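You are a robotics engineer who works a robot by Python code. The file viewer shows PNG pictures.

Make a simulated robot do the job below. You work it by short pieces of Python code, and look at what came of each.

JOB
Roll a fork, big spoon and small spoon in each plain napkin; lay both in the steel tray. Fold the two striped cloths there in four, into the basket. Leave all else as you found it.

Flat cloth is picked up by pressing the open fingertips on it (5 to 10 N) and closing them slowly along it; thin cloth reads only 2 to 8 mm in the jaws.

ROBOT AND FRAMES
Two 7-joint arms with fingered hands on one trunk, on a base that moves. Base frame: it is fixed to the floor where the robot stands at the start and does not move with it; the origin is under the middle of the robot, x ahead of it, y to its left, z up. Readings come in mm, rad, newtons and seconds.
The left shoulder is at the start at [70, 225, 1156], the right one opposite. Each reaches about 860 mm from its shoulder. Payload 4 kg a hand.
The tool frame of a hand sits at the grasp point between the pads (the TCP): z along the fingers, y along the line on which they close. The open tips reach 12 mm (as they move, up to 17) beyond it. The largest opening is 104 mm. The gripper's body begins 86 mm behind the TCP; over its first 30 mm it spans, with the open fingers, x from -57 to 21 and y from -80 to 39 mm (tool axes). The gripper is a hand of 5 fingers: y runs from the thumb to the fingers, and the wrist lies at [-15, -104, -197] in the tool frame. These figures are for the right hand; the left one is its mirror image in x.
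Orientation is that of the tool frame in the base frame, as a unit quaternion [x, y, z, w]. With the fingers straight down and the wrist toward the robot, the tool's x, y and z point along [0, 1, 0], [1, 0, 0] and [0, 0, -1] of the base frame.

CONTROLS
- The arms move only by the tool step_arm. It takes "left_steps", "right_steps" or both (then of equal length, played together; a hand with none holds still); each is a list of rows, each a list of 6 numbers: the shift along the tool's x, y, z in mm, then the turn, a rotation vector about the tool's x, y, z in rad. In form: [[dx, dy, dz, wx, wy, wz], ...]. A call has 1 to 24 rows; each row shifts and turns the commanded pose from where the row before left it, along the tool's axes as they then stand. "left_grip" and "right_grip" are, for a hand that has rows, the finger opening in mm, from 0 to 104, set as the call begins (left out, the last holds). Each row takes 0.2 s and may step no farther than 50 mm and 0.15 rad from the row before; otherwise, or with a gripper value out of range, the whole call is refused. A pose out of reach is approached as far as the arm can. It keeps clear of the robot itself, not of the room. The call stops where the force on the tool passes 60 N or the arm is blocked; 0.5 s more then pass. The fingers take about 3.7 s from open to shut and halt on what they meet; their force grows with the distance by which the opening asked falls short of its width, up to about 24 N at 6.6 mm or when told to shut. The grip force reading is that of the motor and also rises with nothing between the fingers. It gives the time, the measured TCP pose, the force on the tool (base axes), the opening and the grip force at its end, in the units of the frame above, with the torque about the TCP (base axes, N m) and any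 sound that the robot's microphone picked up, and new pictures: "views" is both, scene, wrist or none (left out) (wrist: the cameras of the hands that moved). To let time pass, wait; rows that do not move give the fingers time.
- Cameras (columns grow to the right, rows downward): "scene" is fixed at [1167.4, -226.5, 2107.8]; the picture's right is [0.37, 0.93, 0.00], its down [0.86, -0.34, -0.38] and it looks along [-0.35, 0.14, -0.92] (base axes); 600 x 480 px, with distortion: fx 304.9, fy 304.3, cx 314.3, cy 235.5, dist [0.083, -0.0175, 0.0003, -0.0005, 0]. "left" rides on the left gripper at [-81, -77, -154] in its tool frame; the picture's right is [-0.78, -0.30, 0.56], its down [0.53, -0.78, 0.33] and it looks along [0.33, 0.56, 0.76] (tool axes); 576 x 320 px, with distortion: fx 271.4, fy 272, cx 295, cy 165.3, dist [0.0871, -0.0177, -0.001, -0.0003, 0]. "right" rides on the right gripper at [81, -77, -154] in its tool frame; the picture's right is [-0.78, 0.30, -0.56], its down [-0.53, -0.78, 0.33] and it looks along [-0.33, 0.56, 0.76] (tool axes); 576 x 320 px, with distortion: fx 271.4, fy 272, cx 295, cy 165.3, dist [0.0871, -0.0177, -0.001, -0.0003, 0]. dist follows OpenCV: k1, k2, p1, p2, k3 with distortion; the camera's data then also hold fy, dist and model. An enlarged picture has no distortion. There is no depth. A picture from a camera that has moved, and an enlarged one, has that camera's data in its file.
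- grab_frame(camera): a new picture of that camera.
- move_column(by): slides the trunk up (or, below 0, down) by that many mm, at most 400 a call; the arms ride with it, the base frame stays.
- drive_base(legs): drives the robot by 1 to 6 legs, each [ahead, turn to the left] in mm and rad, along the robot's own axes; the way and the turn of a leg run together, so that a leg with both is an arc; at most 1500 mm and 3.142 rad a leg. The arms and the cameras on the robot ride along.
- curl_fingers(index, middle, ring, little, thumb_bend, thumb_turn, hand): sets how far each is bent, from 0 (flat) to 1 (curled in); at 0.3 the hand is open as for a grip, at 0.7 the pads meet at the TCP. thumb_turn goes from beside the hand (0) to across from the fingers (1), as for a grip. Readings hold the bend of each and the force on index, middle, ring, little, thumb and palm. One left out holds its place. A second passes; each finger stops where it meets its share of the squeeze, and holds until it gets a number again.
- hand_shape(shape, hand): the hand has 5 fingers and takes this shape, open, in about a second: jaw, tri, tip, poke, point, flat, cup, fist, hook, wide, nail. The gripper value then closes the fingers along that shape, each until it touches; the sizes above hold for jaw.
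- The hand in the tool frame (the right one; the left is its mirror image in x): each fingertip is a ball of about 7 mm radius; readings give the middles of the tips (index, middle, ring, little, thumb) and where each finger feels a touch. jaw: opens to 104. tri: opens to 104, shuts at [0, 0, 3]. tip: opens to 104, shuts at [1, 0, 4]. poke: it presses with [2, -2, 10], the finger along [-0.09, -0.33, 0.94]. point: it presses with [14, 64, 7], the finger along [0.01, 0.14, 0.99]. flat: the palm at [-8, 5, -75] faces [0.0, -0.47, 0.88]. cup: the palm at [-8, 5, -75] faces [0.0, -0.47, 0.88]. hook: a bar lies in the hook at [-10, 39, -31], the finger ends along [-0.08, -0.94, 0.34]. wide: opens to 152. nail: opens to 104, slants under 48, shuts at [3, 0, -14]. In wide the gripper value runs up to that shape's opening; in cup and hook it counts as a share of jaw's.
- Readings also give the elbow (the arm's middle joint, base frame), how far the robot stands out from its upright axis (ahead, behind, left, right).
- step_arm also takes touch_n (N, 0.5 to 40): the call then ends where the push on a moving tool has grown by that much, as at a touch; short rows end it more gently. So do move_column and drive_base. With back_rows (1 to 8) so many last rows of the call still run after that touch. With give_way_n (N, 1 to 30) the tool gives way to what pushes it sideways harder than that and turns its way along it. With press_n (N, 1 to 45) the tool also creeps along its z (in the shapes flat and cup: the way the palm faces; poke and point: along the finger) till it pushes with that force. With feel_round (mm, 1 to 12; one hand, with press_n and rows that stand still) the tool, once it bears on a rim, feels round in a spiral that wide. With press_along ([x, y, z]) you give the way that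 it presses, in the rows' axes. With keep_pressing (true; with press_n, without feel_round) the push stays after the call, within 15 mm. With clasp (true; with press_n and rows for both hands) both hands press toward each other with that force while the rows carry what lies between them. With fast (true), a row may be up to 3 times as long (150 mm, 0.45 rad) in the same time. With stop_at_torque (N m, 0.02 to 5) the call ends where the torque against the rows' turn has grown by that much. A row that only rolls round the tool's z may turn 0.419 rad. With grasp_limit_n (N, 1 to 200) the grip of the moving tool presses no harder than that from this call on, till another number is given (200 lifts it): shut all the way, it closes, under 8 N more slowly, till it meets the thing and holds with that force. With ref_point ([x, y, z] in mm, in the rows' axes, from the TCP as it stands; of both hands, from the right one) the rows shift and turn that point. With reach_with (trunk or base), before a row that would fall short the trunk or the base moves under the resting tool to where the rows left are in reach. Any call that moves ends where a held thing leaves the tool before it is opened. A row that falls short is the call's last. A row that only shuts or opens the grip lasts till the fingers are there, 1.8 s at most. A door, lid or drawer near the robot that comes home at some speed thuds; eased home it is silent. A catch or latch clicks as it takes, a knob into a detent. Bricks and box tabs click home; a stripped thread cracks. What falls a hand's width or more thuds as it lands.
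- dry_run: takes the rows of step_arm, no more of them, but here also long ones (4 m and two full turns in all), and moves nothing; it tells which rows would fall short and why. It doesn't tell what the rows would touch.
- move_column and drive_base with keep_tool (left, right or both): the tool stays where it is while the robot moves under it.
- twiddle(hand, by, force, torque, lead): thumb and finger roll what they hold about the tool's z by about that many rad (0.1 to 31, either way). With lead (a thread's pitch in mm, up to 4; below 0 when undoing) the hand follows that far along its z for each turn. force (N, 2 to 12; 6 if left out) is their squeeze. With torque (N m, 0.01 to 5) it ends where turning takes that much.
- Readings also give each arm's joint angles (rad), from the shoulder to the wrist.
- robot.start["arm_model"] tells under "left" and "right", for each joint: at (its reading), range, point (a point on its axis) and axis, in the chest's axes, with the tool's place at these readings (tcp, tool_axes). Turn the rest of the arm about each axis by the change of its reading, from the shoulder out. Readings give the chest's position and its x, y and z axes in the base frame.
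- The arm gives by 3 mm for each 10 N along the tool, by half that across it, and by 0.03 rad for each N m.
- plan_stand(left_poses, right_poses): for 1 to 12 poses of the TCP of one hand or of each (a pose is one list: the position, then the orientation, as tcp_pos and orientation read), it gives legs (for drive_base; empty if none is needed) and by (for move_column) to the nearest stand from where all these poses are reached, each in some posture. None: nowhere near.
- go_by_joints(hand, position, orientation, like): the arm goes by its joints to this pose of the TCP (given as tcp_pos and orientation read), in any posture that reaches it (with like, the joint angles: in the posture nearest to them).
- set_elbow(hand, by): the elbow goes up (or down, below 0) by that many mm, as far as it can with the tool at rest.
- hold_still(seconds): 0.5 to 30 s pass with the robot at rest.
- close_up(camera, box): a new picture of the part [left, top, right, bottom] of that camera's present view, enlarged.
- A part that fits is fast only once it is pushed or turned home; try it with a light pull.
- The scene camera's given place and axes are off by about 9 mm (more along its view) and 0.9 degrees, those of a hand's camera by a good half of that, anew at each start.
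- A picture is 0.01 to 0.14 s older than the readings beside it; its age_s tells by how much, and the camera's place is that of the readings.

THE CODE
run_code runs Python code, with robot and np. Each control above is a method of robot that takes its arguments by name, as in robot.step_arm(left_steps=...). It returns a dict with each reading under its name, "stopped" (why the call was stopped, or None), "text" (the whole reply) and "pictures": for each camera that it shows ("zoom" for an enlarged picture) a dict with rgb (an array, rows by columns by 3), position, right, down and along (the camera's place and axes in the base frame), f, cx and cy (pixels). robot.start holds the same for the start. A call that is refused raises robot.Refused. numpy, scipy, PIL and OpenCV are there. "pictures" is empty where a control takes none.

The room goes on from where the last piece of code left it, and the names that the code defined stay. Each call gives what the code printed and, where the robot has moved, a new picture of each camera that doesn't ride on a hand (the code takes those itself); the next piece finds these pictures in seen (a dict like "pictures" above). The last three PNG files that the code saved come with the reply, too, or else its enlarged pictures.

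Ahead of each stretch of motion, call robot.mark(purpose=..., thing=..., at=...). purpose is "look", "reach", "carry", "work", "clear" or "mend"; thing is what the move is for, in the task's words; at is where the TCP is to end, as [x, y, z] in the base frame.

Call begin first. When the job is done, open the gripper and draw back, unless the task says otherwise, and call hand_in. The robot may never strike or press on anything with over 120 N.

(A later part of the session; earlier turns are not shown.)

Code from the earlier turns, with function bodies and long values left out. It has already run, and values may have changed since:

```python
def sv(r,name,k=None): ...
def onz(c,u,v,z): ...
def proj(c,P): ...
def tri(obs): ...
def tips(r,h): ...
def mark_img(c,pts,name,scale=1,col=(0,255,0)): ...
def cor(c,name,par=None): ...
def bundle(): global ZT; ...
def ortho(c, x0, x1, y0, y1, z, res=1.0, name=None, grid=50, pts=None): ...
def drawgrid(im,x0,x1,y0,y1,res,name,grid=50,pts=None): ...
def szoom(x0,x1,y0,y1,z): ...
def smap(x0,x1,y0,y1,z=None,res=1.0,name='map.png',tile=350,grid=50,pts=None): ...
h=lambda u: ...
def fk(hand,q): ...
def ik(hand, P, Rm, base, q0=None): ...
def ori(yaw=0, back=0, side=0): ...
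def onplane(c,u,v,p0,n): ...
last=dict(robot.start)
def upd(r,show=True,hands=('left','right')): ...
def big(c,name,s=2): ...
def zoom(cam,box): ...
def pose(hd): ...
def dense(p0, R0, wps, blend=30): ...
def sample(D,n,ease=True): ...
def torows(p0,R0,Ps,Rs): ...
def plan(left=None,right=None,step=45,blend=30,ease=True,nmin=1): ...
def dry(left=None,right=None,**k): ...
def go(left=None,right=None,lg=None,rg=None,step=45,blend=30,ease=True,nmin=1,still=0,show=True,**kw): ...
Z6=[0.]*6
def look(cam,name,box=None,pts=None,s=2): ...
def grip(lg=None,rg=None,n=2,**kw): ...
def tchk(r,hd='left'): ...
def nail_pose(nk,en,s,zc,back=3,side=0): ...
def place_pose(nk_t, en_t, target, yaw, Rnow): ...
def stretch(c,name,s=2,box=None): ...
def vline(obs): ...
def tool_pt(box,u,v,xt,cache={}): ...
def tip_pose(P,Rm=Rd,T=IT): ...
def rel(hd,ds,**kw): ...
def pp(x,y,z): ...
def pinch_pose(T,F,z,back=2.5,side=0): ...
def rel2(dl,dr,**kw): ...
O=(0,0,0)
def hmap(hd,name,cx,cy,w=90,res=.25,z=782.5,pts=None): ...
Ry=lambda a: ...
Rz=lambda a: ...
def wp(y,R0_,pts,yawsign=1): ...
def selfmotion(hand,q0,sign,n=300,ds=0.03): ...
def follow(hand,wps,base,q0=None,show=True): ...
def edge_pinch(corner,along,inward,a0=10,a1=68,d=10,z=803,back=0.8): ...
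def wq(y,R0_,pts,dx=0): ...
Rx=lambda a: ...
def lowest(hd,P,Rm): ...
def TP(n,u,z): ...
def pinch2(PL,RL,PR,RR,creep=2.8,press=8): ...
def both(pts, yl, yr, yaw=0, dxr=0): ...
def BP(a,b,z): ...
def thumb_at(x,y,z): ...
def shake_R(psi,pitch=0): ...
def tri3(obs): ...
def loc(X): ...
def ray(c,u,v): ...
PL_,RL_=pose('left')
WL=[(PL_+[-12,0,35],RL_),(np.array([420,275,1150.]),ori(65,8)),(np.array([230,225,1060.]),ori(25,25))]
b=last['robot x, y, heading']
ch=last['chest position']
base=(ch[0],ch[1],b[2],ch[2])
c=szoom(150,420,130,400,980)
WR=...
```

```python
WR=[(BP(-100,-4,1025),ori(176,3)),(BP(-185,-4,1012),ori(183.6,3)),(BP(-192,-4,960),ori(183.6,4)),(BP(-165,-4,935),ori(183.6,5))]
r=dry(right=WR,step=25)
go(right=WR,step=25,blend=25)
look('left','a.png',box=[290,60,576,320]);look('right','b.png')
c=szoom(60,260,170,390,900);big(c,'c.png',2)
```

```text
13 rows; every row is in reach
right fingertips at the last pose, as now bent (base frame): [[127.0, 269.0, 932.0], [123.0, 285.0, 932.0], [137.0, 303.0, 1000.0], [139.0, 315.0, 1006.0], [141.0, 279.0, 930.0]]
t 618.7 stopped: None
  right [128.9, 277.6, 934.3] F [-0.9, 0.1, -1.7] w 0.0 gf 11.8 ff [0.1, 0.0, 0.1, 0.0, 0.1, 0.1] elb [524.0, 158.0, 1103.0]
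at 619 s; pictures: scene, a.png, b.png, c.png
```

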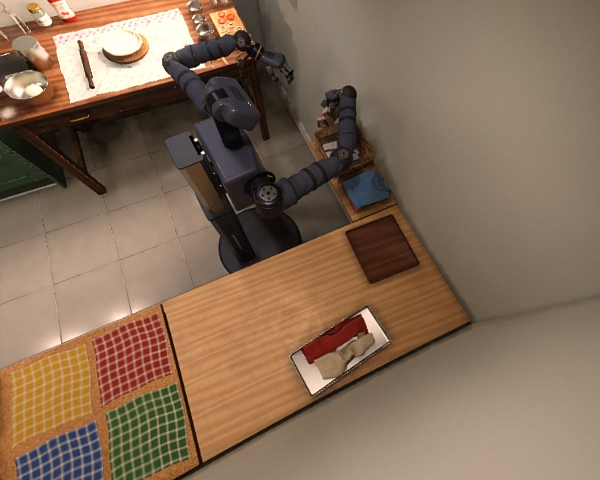

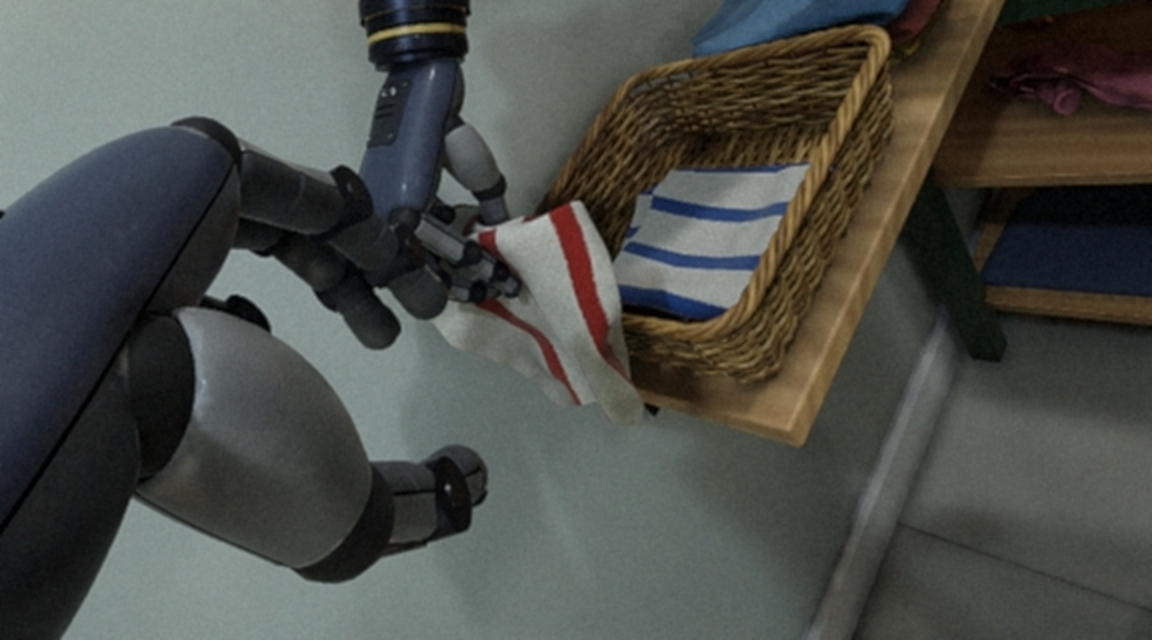

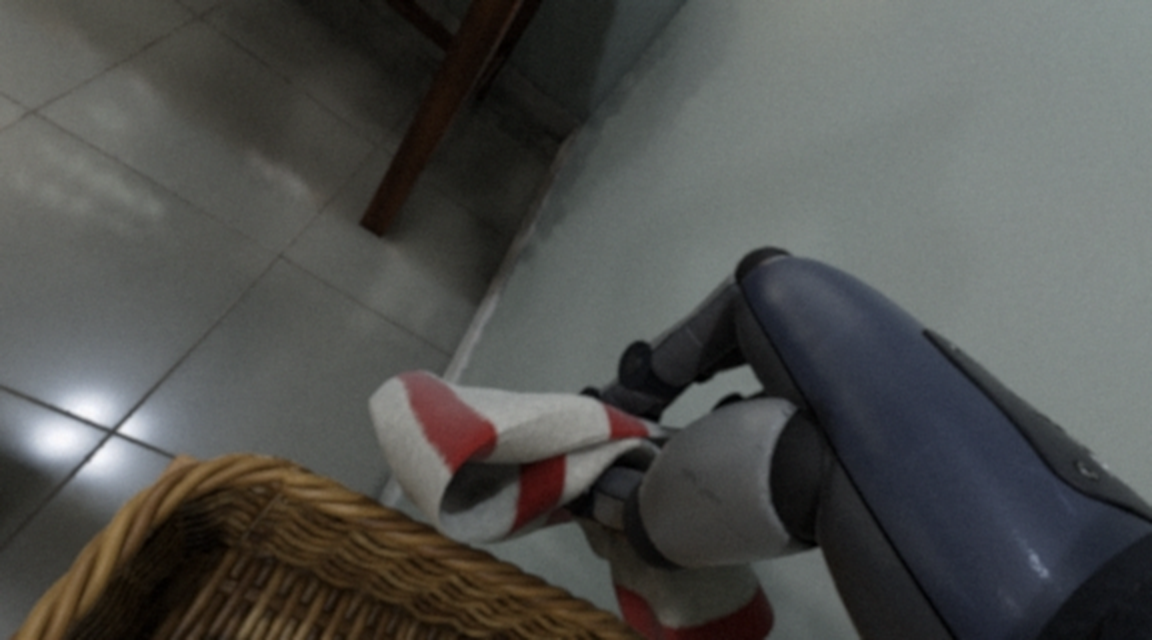

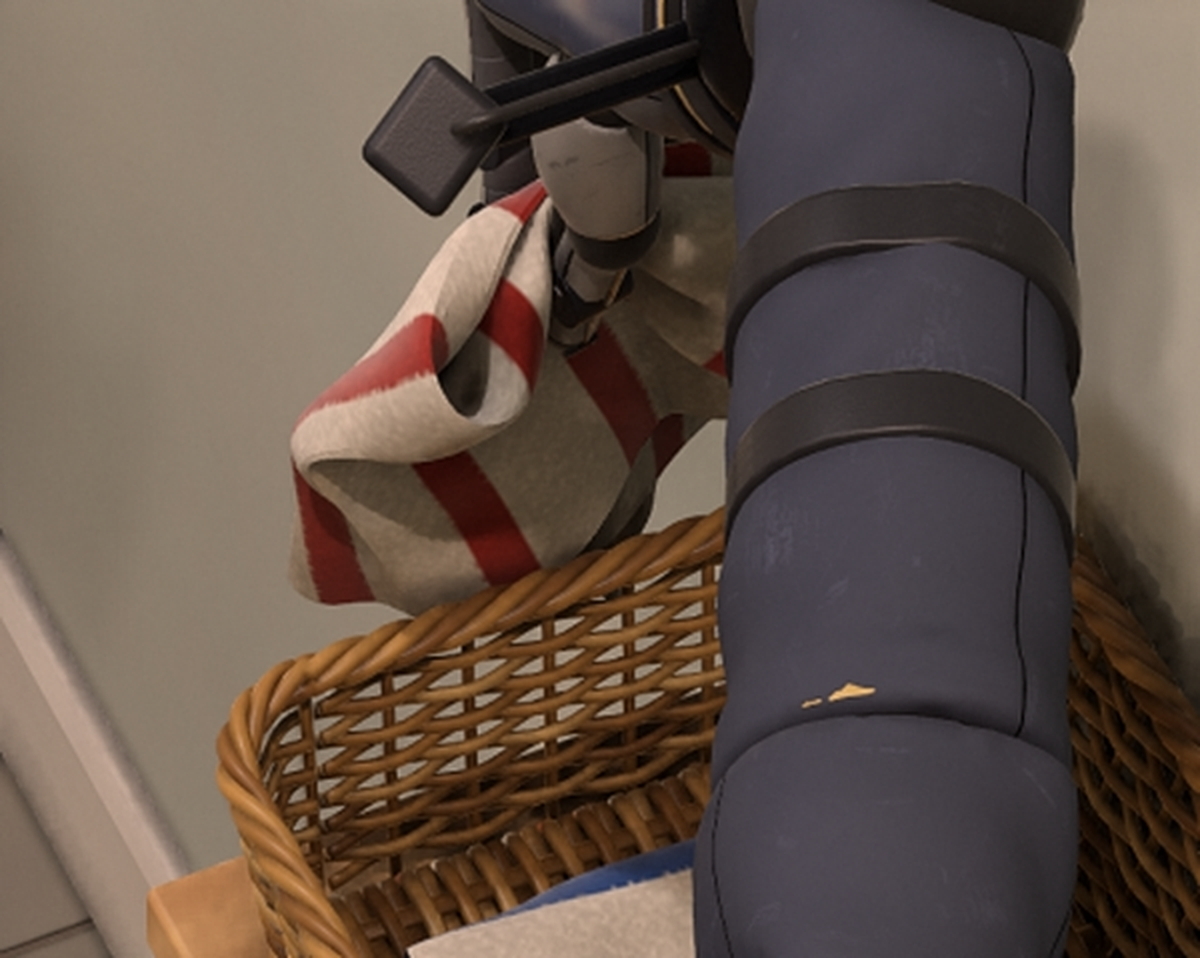

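```python
WR=[(BP(-162,-4,905),ori(183.6,6)),(BP(-130,-4,892),ori(183.6,10)),(BP(-95,-4,886),ori(183.6,16)),(BP(-68,-4,880),ori(183.6,21))]
go(right=WR,step=13,blend=12)
look('left','a.png',box=[330,60,540,250]);look('right','b.png')
c=szoom(100,280,180,390,880);big(c,'c.png',2)
```

```text
t 622.3 stopped: None
  right [224.9, 283.8, 880.2] F [-0.9, 0.3, -1.0] w 0.0 gf 11.7 ff [0.0, 0.0, 0.1, 0.1, 0.1, 0.0] elb [661.0, 151.0, 1021.0]
at 624 s; pictures: scene, a.png, b.png, c.png
```

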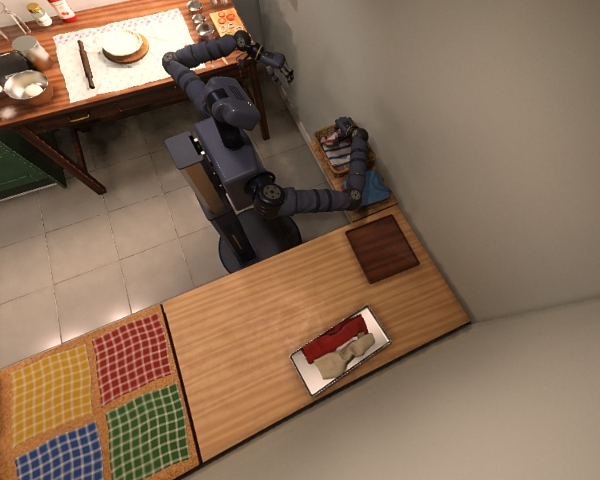

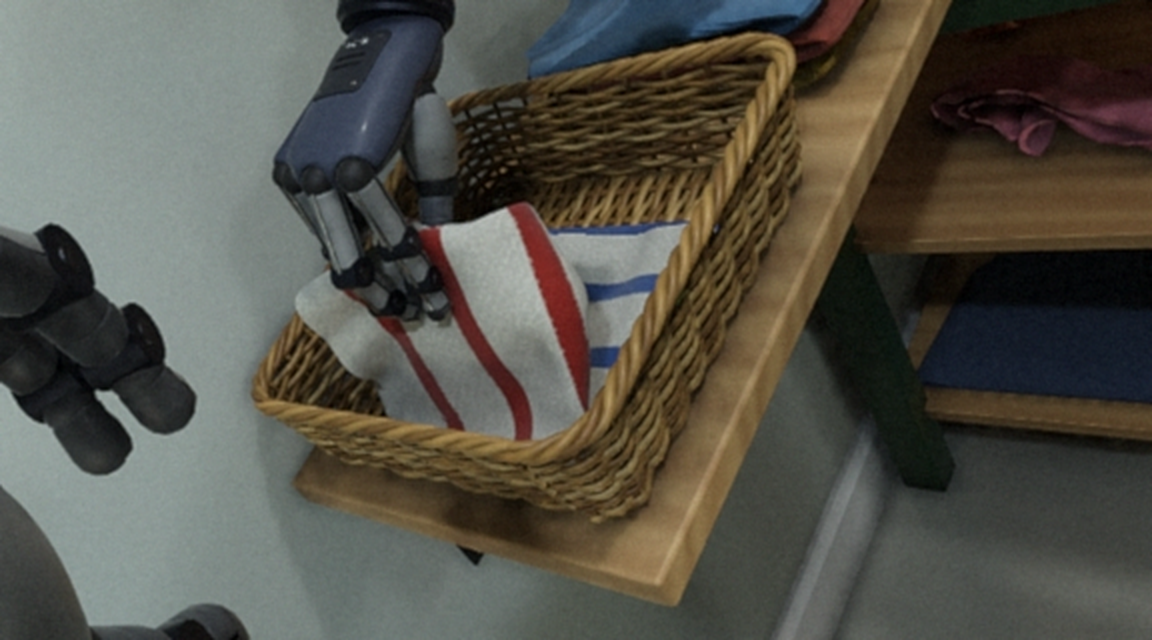

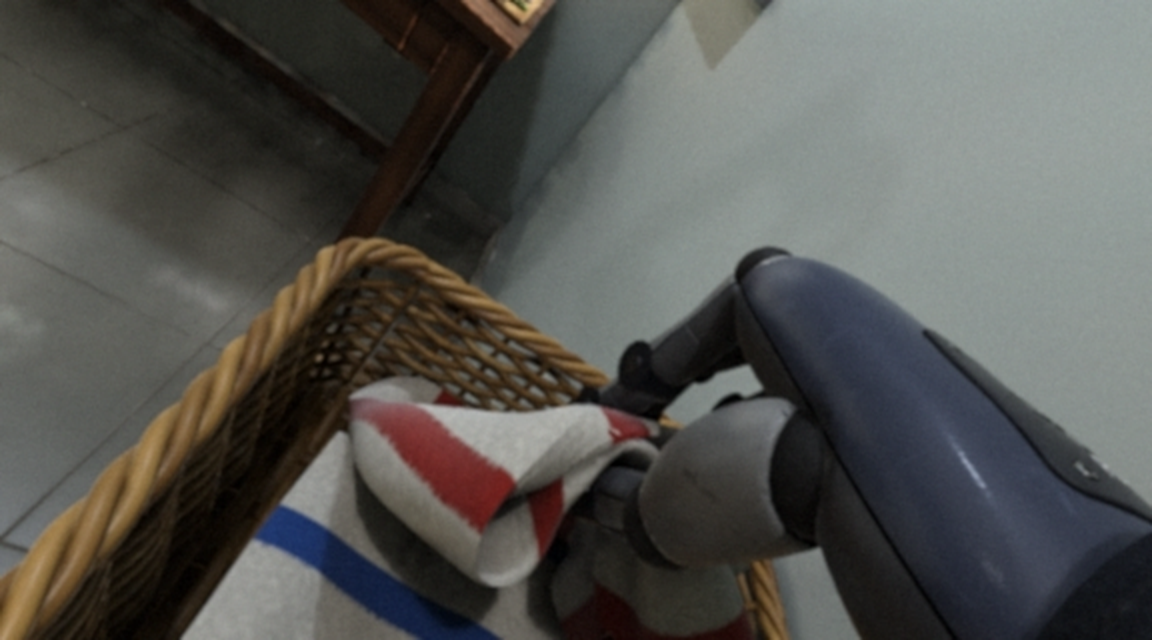

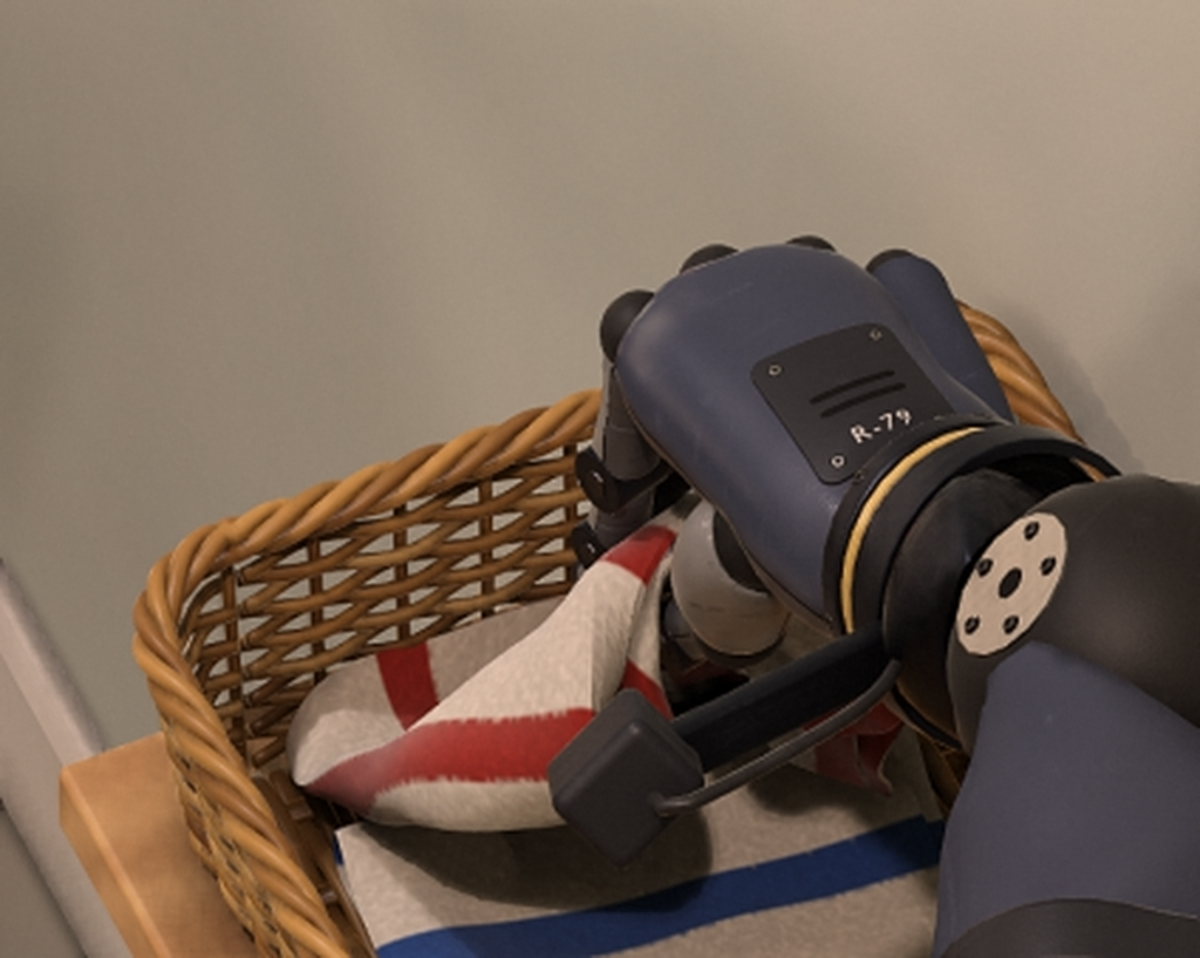

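```python
WR=[(BP(-35,0,870),ori(183.6,24)),(BP(0,3,860),ori(183.6,25)),(BP(32,5,854),ori(183.6,25))]
go(right=WR,step=13,blend=12)
look('left','a.png',box=[330,60,540,250]);look('right','b.png')
c=szoom(170,400,180,390,830);big(c,'c.png',2)
```

```text
t 626.0 stopped: None
  right [324.8, 299.4, 854.2] F [-1.7, -0.1, -2.9] w 0.0 gf 11.9 ff [0.0, 0.1, 0.0, 0.1, 0.1, 0.0] elb [732.0, 119.0, 993.0]
at 626 s; pictures: scene, a.png, b.png, c.png
```

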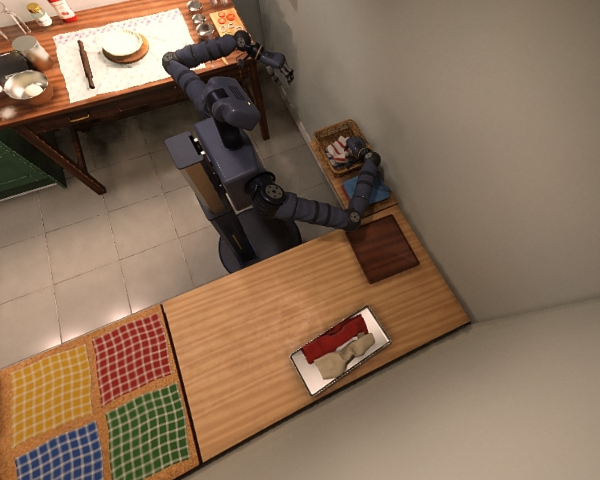

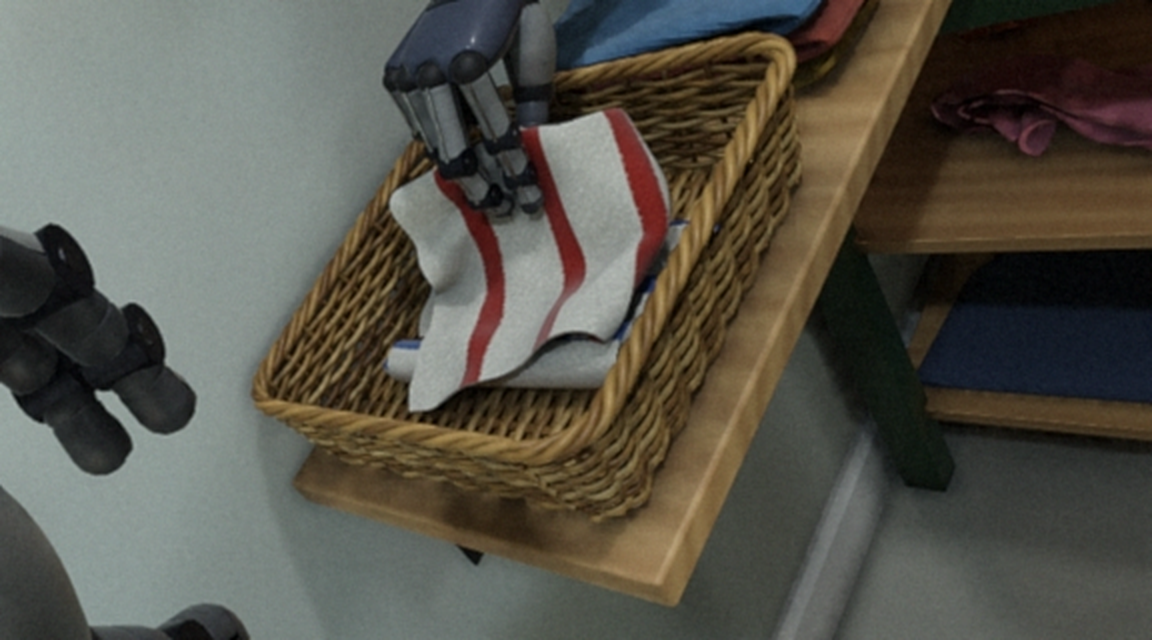

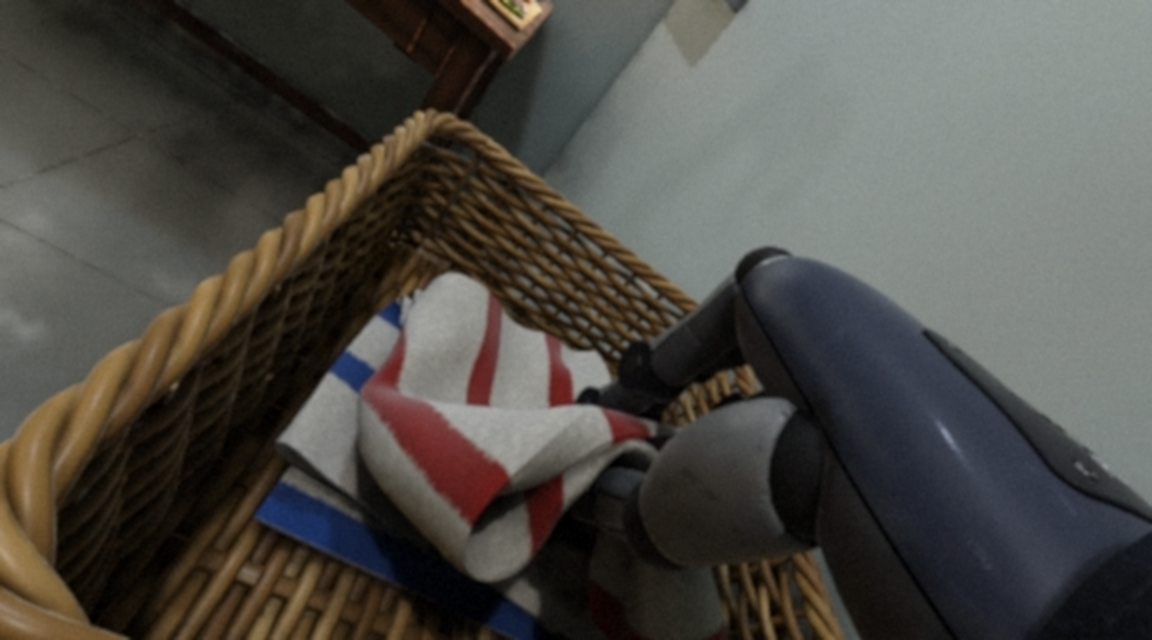

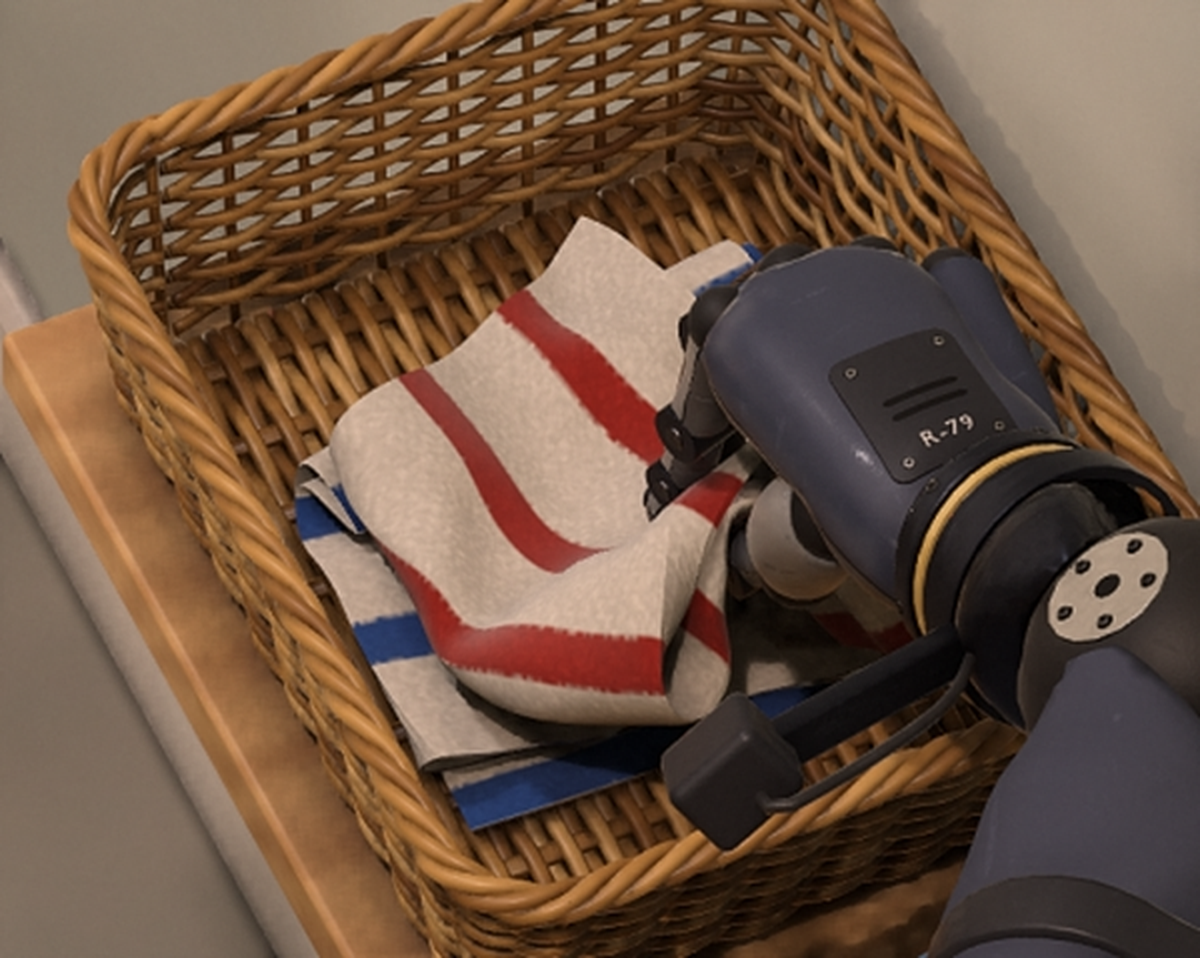

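```python
robot.mark(purpose="mend",thing="red striped cloth, out of the basket to be folded afresh",at=[float(v) for v in BP(-40,0,1020)])
WR=[(BP(-5,4,862),ori(183.6,22)),(BP(-42,2,880),ori(183.6,16)),(BP(-62,0,925),ori(183.6,8)),(BP(-62,0,985),ori(183.6,4))]
go(right=WR,step=15,blend=15)
look('left','a.png',box=[330,60,540,250]);look('right','b.png')
c=szoom(170,400,180,390,830);big(c,'c.png',2)
```

```text
t 629.7 stopped: None
  right [232.1, 288.6, 985.5] F [0.1, 0.2, 0.6] w 0.0 gf 12.2 ff [0.0, 0.1, 0.1, 0.0, 0.0, 0.1] elb [622.0, 169.0, 1123.0]
at 630 s; pictures: scene, a.png, b.png, c.png
```

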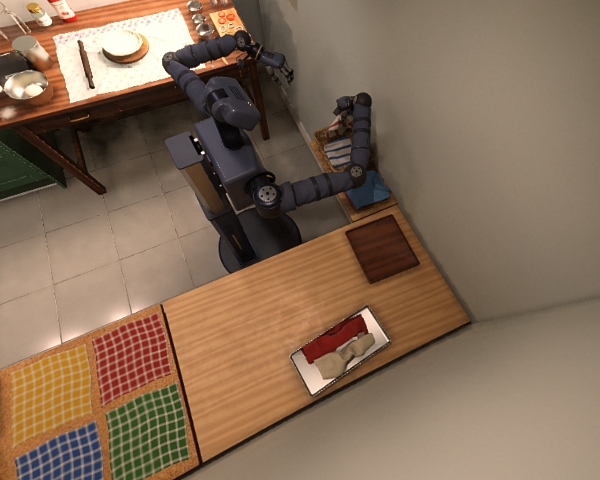

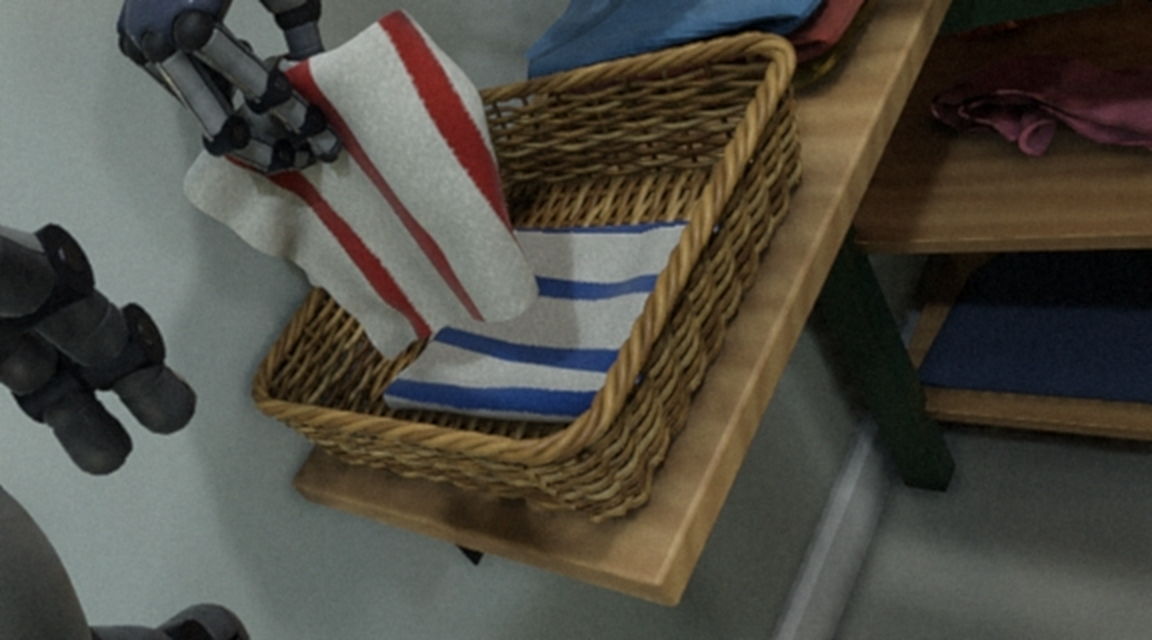

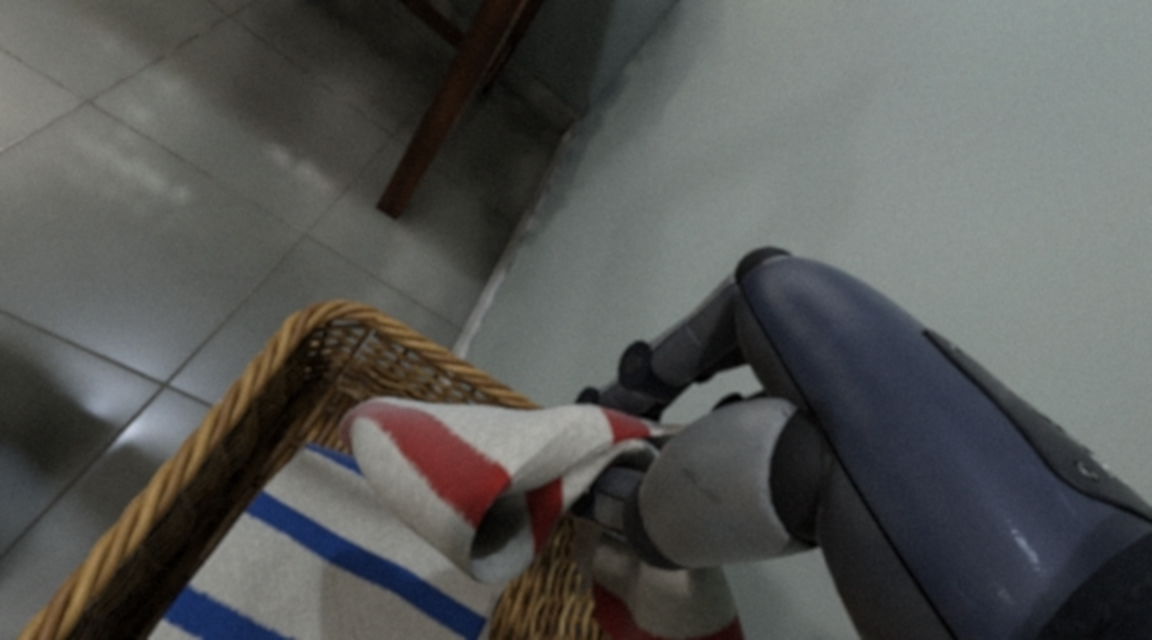

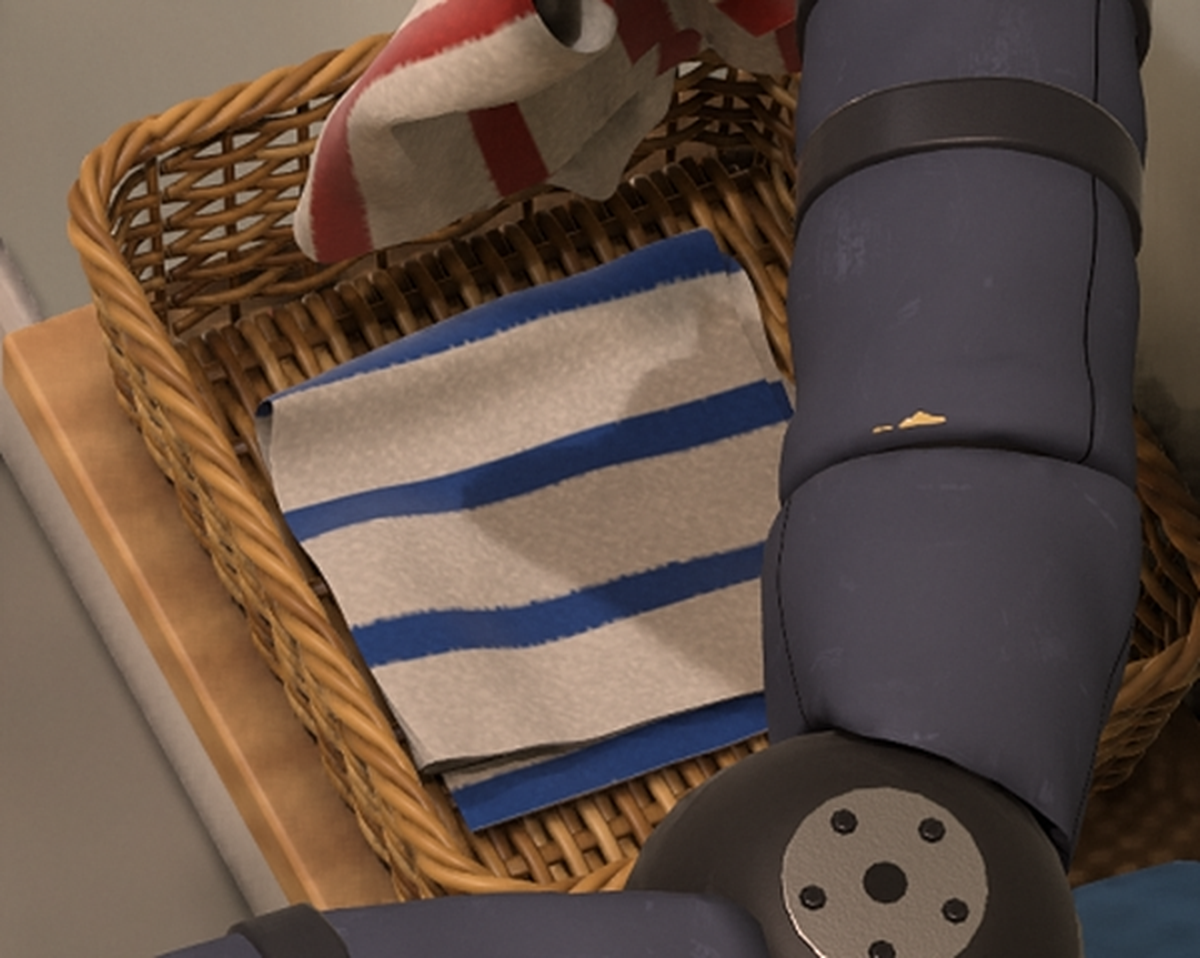

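```python
robot.mark(purpose="mend",thing="red striped cloth, back to the counter",at=[860,-400,830])
go(right=[(BP(-45,-20,1020),ori(185,4))],step=20,show=False)
r=upd(robot.drive_base(legs=[[0,-1.705]]))
print(last['robot x, y, heading'])
WR=[(np.array([890,-230,960.]),ori(90,5)),(np.array([865,-270,890.]),ori(90,12)),(np.array([860,-330,845.]),ori(90,24)),(np.array([860,-400,828.]),ori(90,30))]
r=dry(right=WR,step=22)
if 'every row' in r['text']:
    go(right=WR,step=22)
    smap(740,1020,-500,-180,786,0.3,'c.png')
    look('left','a.png');look('right','b.png')
```

```text
t 636.0 stopped: None
  left [805.1, 49.9, 1060.6] F [-0.9, -1.9, -1.7] w 37.0 gf 0.1 ff [0.1, 0.1, 0.0, 0.0, 0.0, 0.0] elb [405.0, 286.0, 1125.0]
  right [944.8, -200.8, 1020.0] F [0.6, -0.5, -0.7] w 0.0 gf 12.1 ff [0.1, 0.0, 0.0, 0.0, 0.0, 0.1] elb [784.0, -572.0, 1145.0]
[396.0, -266.6, -0.003]
17 rows; every row is in reach
right fingertips at the last pose, as now bent (base frame): [[850.0, -397.0, 825.0], [867.0, -394.0, 827.0], [884.0, -436.0, 883.0], [896.0, -441.0, 887.0], [861.0, -409.0, 818.0]]
t 640.2 stopped: None
  right [859.4, -400.2, 828.2] F [2.7, 0.5, -0.7] w 0.0 gf 12.3 ff [0.0, 0.1, 0.1, 0.0, 0.0, 0.0] elb [615.0, -755.0, 995.0]
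at 641 s; pictures: scene, c.png, a.png, b.png
```

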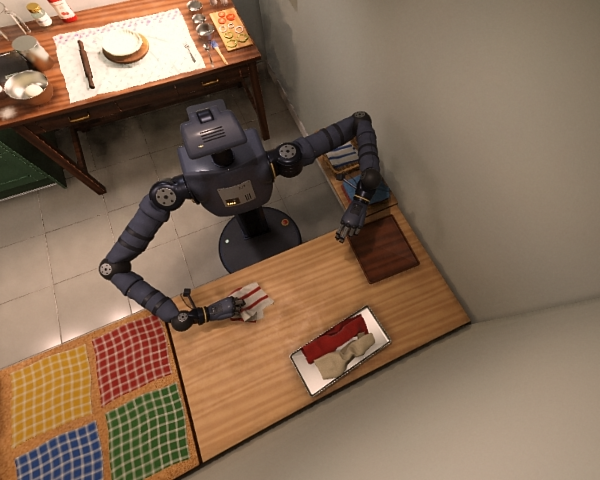

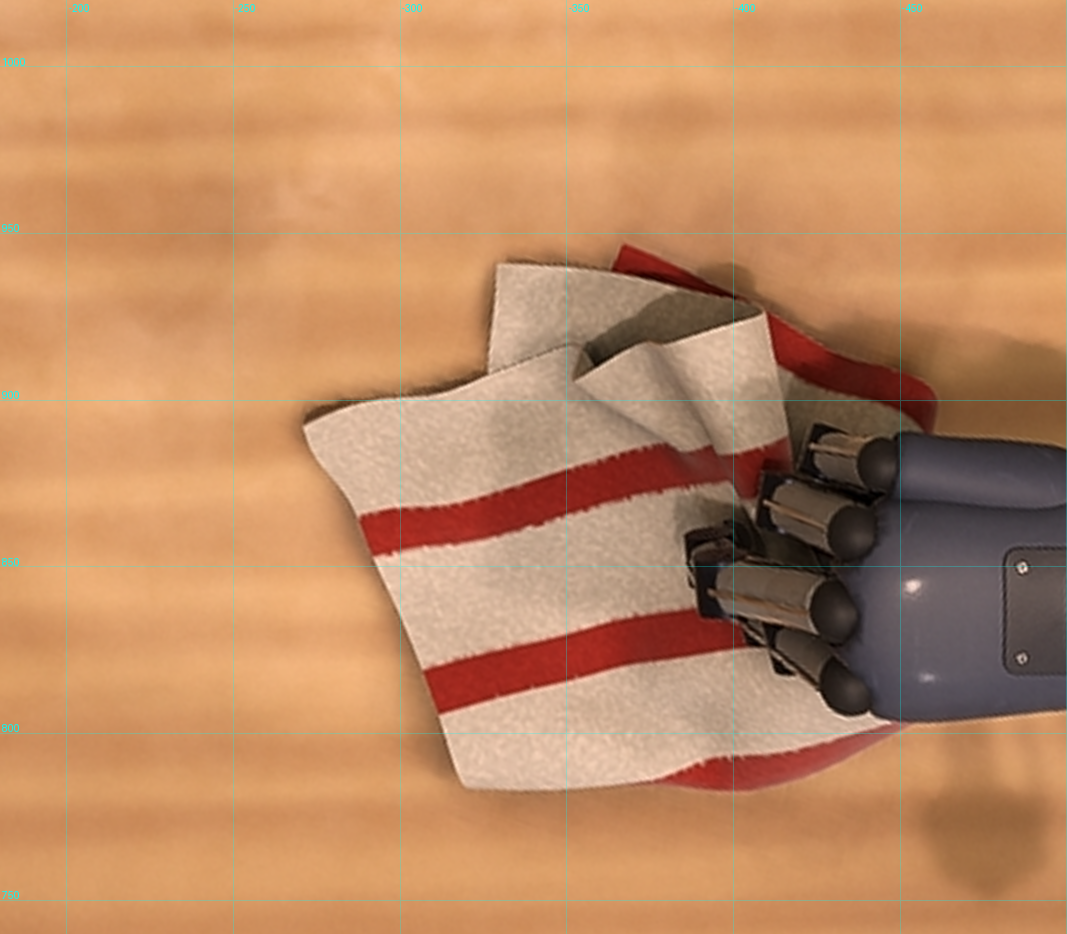

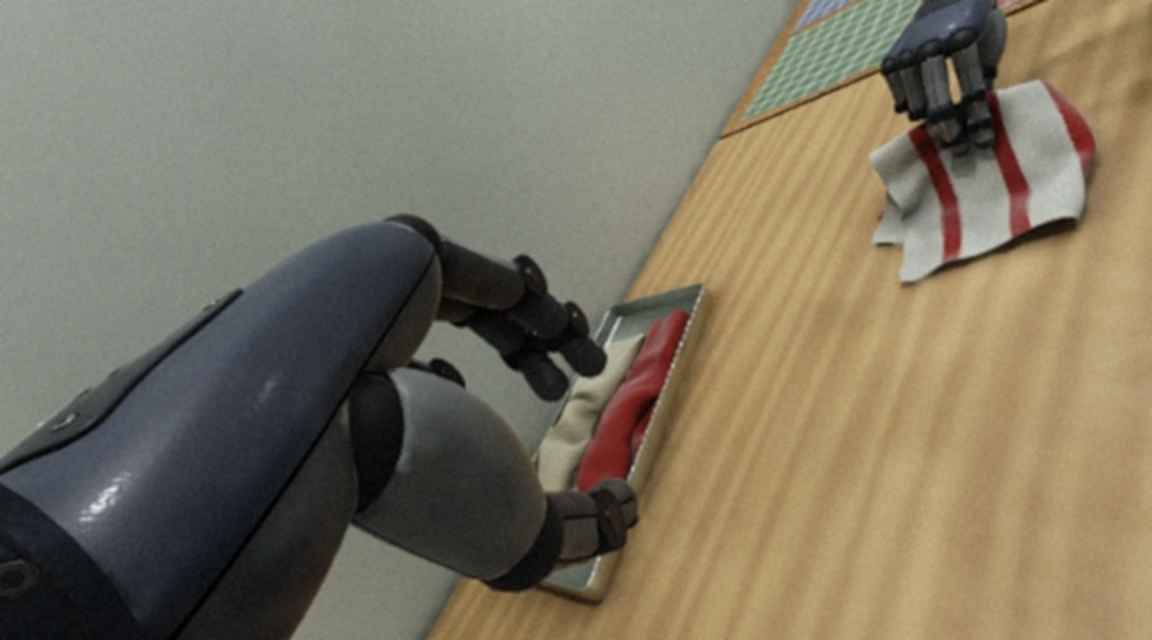

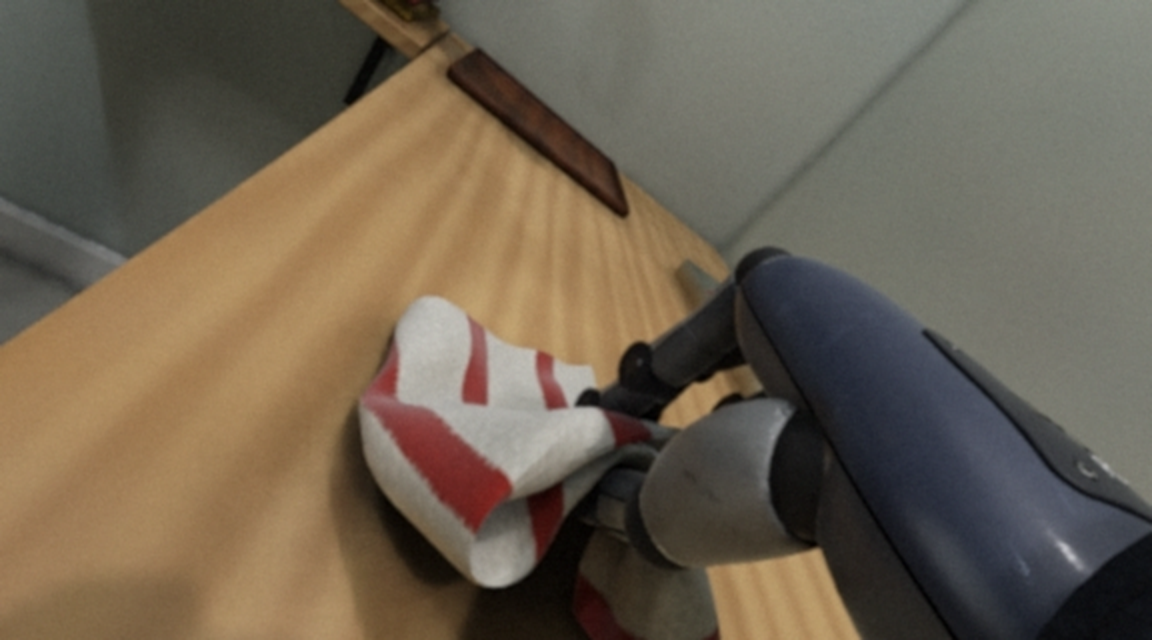

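```python
robot.mark(purpose="clear",thing="red striped cloth",at=[880,-560,900])
P,Rm=pose('right')
go(right=[(P+[0,-10,5],Rm),(P+[0,-22,14],Rm)],rg=40,nmin=6,step=10,blend=5,show=False)
robot.mark(purpose="mend",thing="red striped cloth, take its top corner to shake it out",at=[888,-305,793])
go(left=[(np.array([860,-150,930.]),ori(-65,8)),(np.array([880,-230,880.]),ori(-72,2))],right=[(P+[0,-60,45],Rm),(np.array([880,-570,930.]),ori(92,15))],lg=32)
smap(740,1020,-520,-200,786,0.3,'c.png')
hmap('left','a.png',890,-320,w=80,res=.2,z=786)
```

```text
t 644.7 stopped: None
  left [879.1, -230.7, 879.4] F [0.8, -1.2, -0.1] w 31.9 gf 0.0 ff [0.1, 0.1, 0.0, 0.1, 0.1, 0.0] elb [728.0, 161.0, 1078.0]
  right [880.1, -569.7, 929.7] F [0.1, 3.2, 0.2] w 40.5 gf 0.1 ff [0.1, 0.1, 0.1, 0.0, 0.0, 0.0] elb [598.0, -788.0, 1065.0]
at 645 s; pictures: scene, c.png, a.png
```

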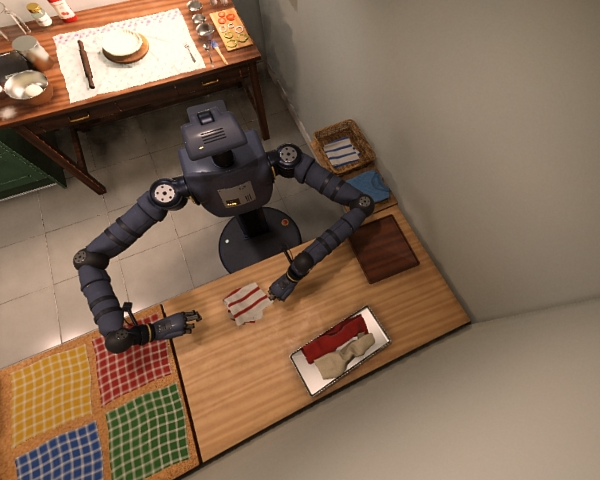

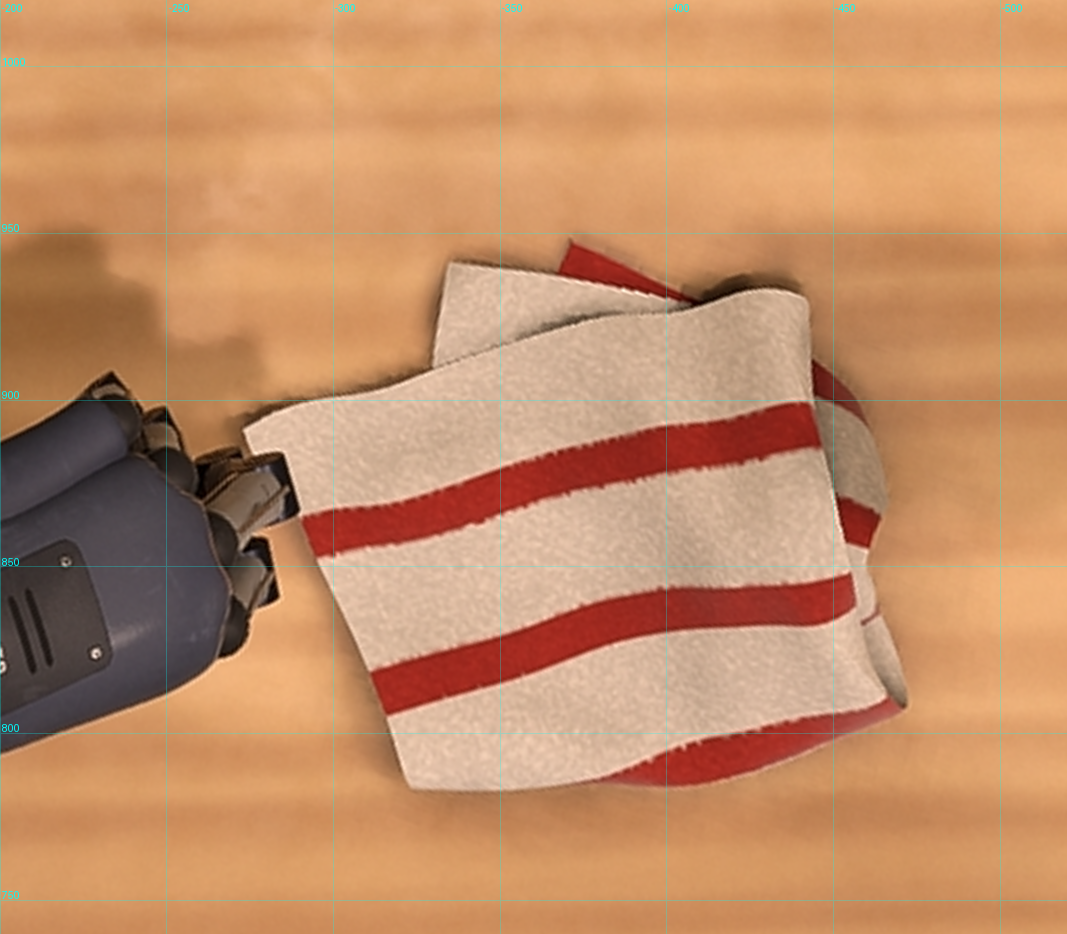

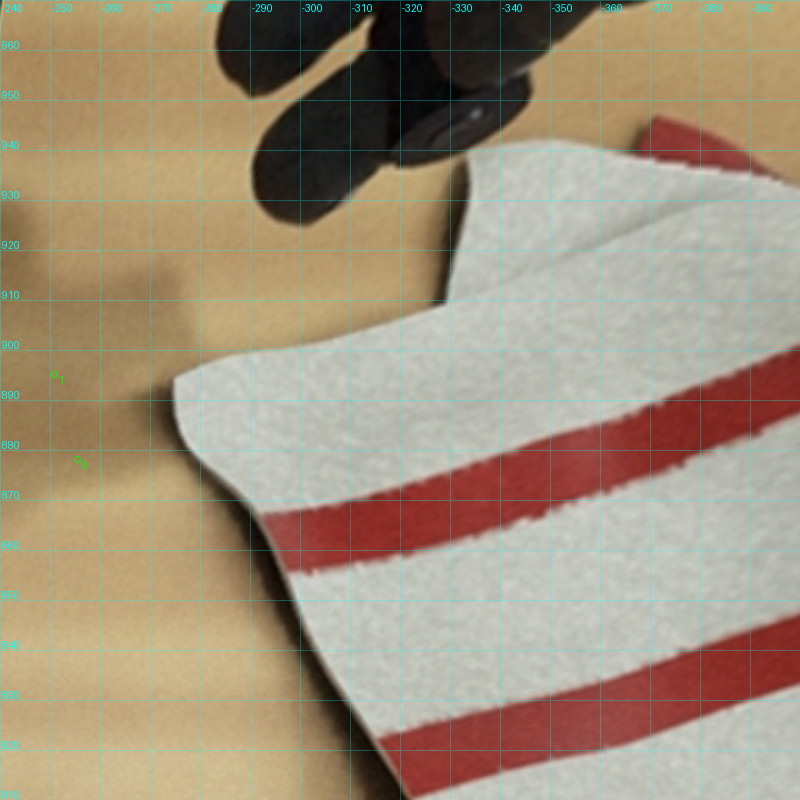

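```python
PL,RL,wl=edge_pinch((893,-274),(17,-55),(-1,0),a0=9,a1=58,d=13,z=803);print(PL,wl)
go(left=[(PL+[0,5,25],RL),(PL+[0,0,-4],RL)],lg=35,step=20,blend=12,show=False)
rel('left',[(0,0,-3.5),O,O,O,O],press_n=8,grasp_limit_n=10)
print(tips(last,'left')[[0,1,4]].round(1))
upd(robot.step_arm(left_steps=[Z6]*10,left_grip=0,press_n=8),True,('left',))
print(last['left_fingertips'])
rel('left',[(0,-1,8),(0,-3,12),(0,-4,15),(0,-5,15)])
look('left','a.png');look('right','b.png')
```

```text
[ 890.473 -309.845  803.   ] 34.50000000000001
t 647.9 stopped: None
  left [891.2, -310.5, 793.1] F [-0.8, 1.7, 8.9] w 35.6 gf 0.0 ff [0.0, 0.0, 0.0, 0.0, 0.0, 0.1] elb [762.0, 84.0, 1033.0]
[[ 889.6 -336.6  789.3]
 [ 905.6 -331.4  789.2]
 [ 884.  -286.8  789.8]]
t 652.1 stopped: None
  left [891.1, -310.6, 792.9] F [0.8, 0.6, 8.2] w 0.0 gf 10.5 ff [0.1, 0.1, 0.1, 0.0, 0.0, 0.0] elb [762.0, 84.0, 1033.0]
[[-7.6, 8.4, 2.7], [10.0, -3.4, 2.7], [24.7, -3.7, -64.2], [37.7, -5.5, -70.5], [-0.9, -5.9, 3.1]]
t 653.4 stopped: None
  left [890.2, -323.6, 837.6] F [0.7, -1.6, -0.8] w 0.0 gf 10.1 ff [0.0, 0.0, 0.0, 0.1, 0.0, 0.1] elb [770.0, 76.0, 1053.0]
at 653 s; pictures: scene, a.png, b.png
```

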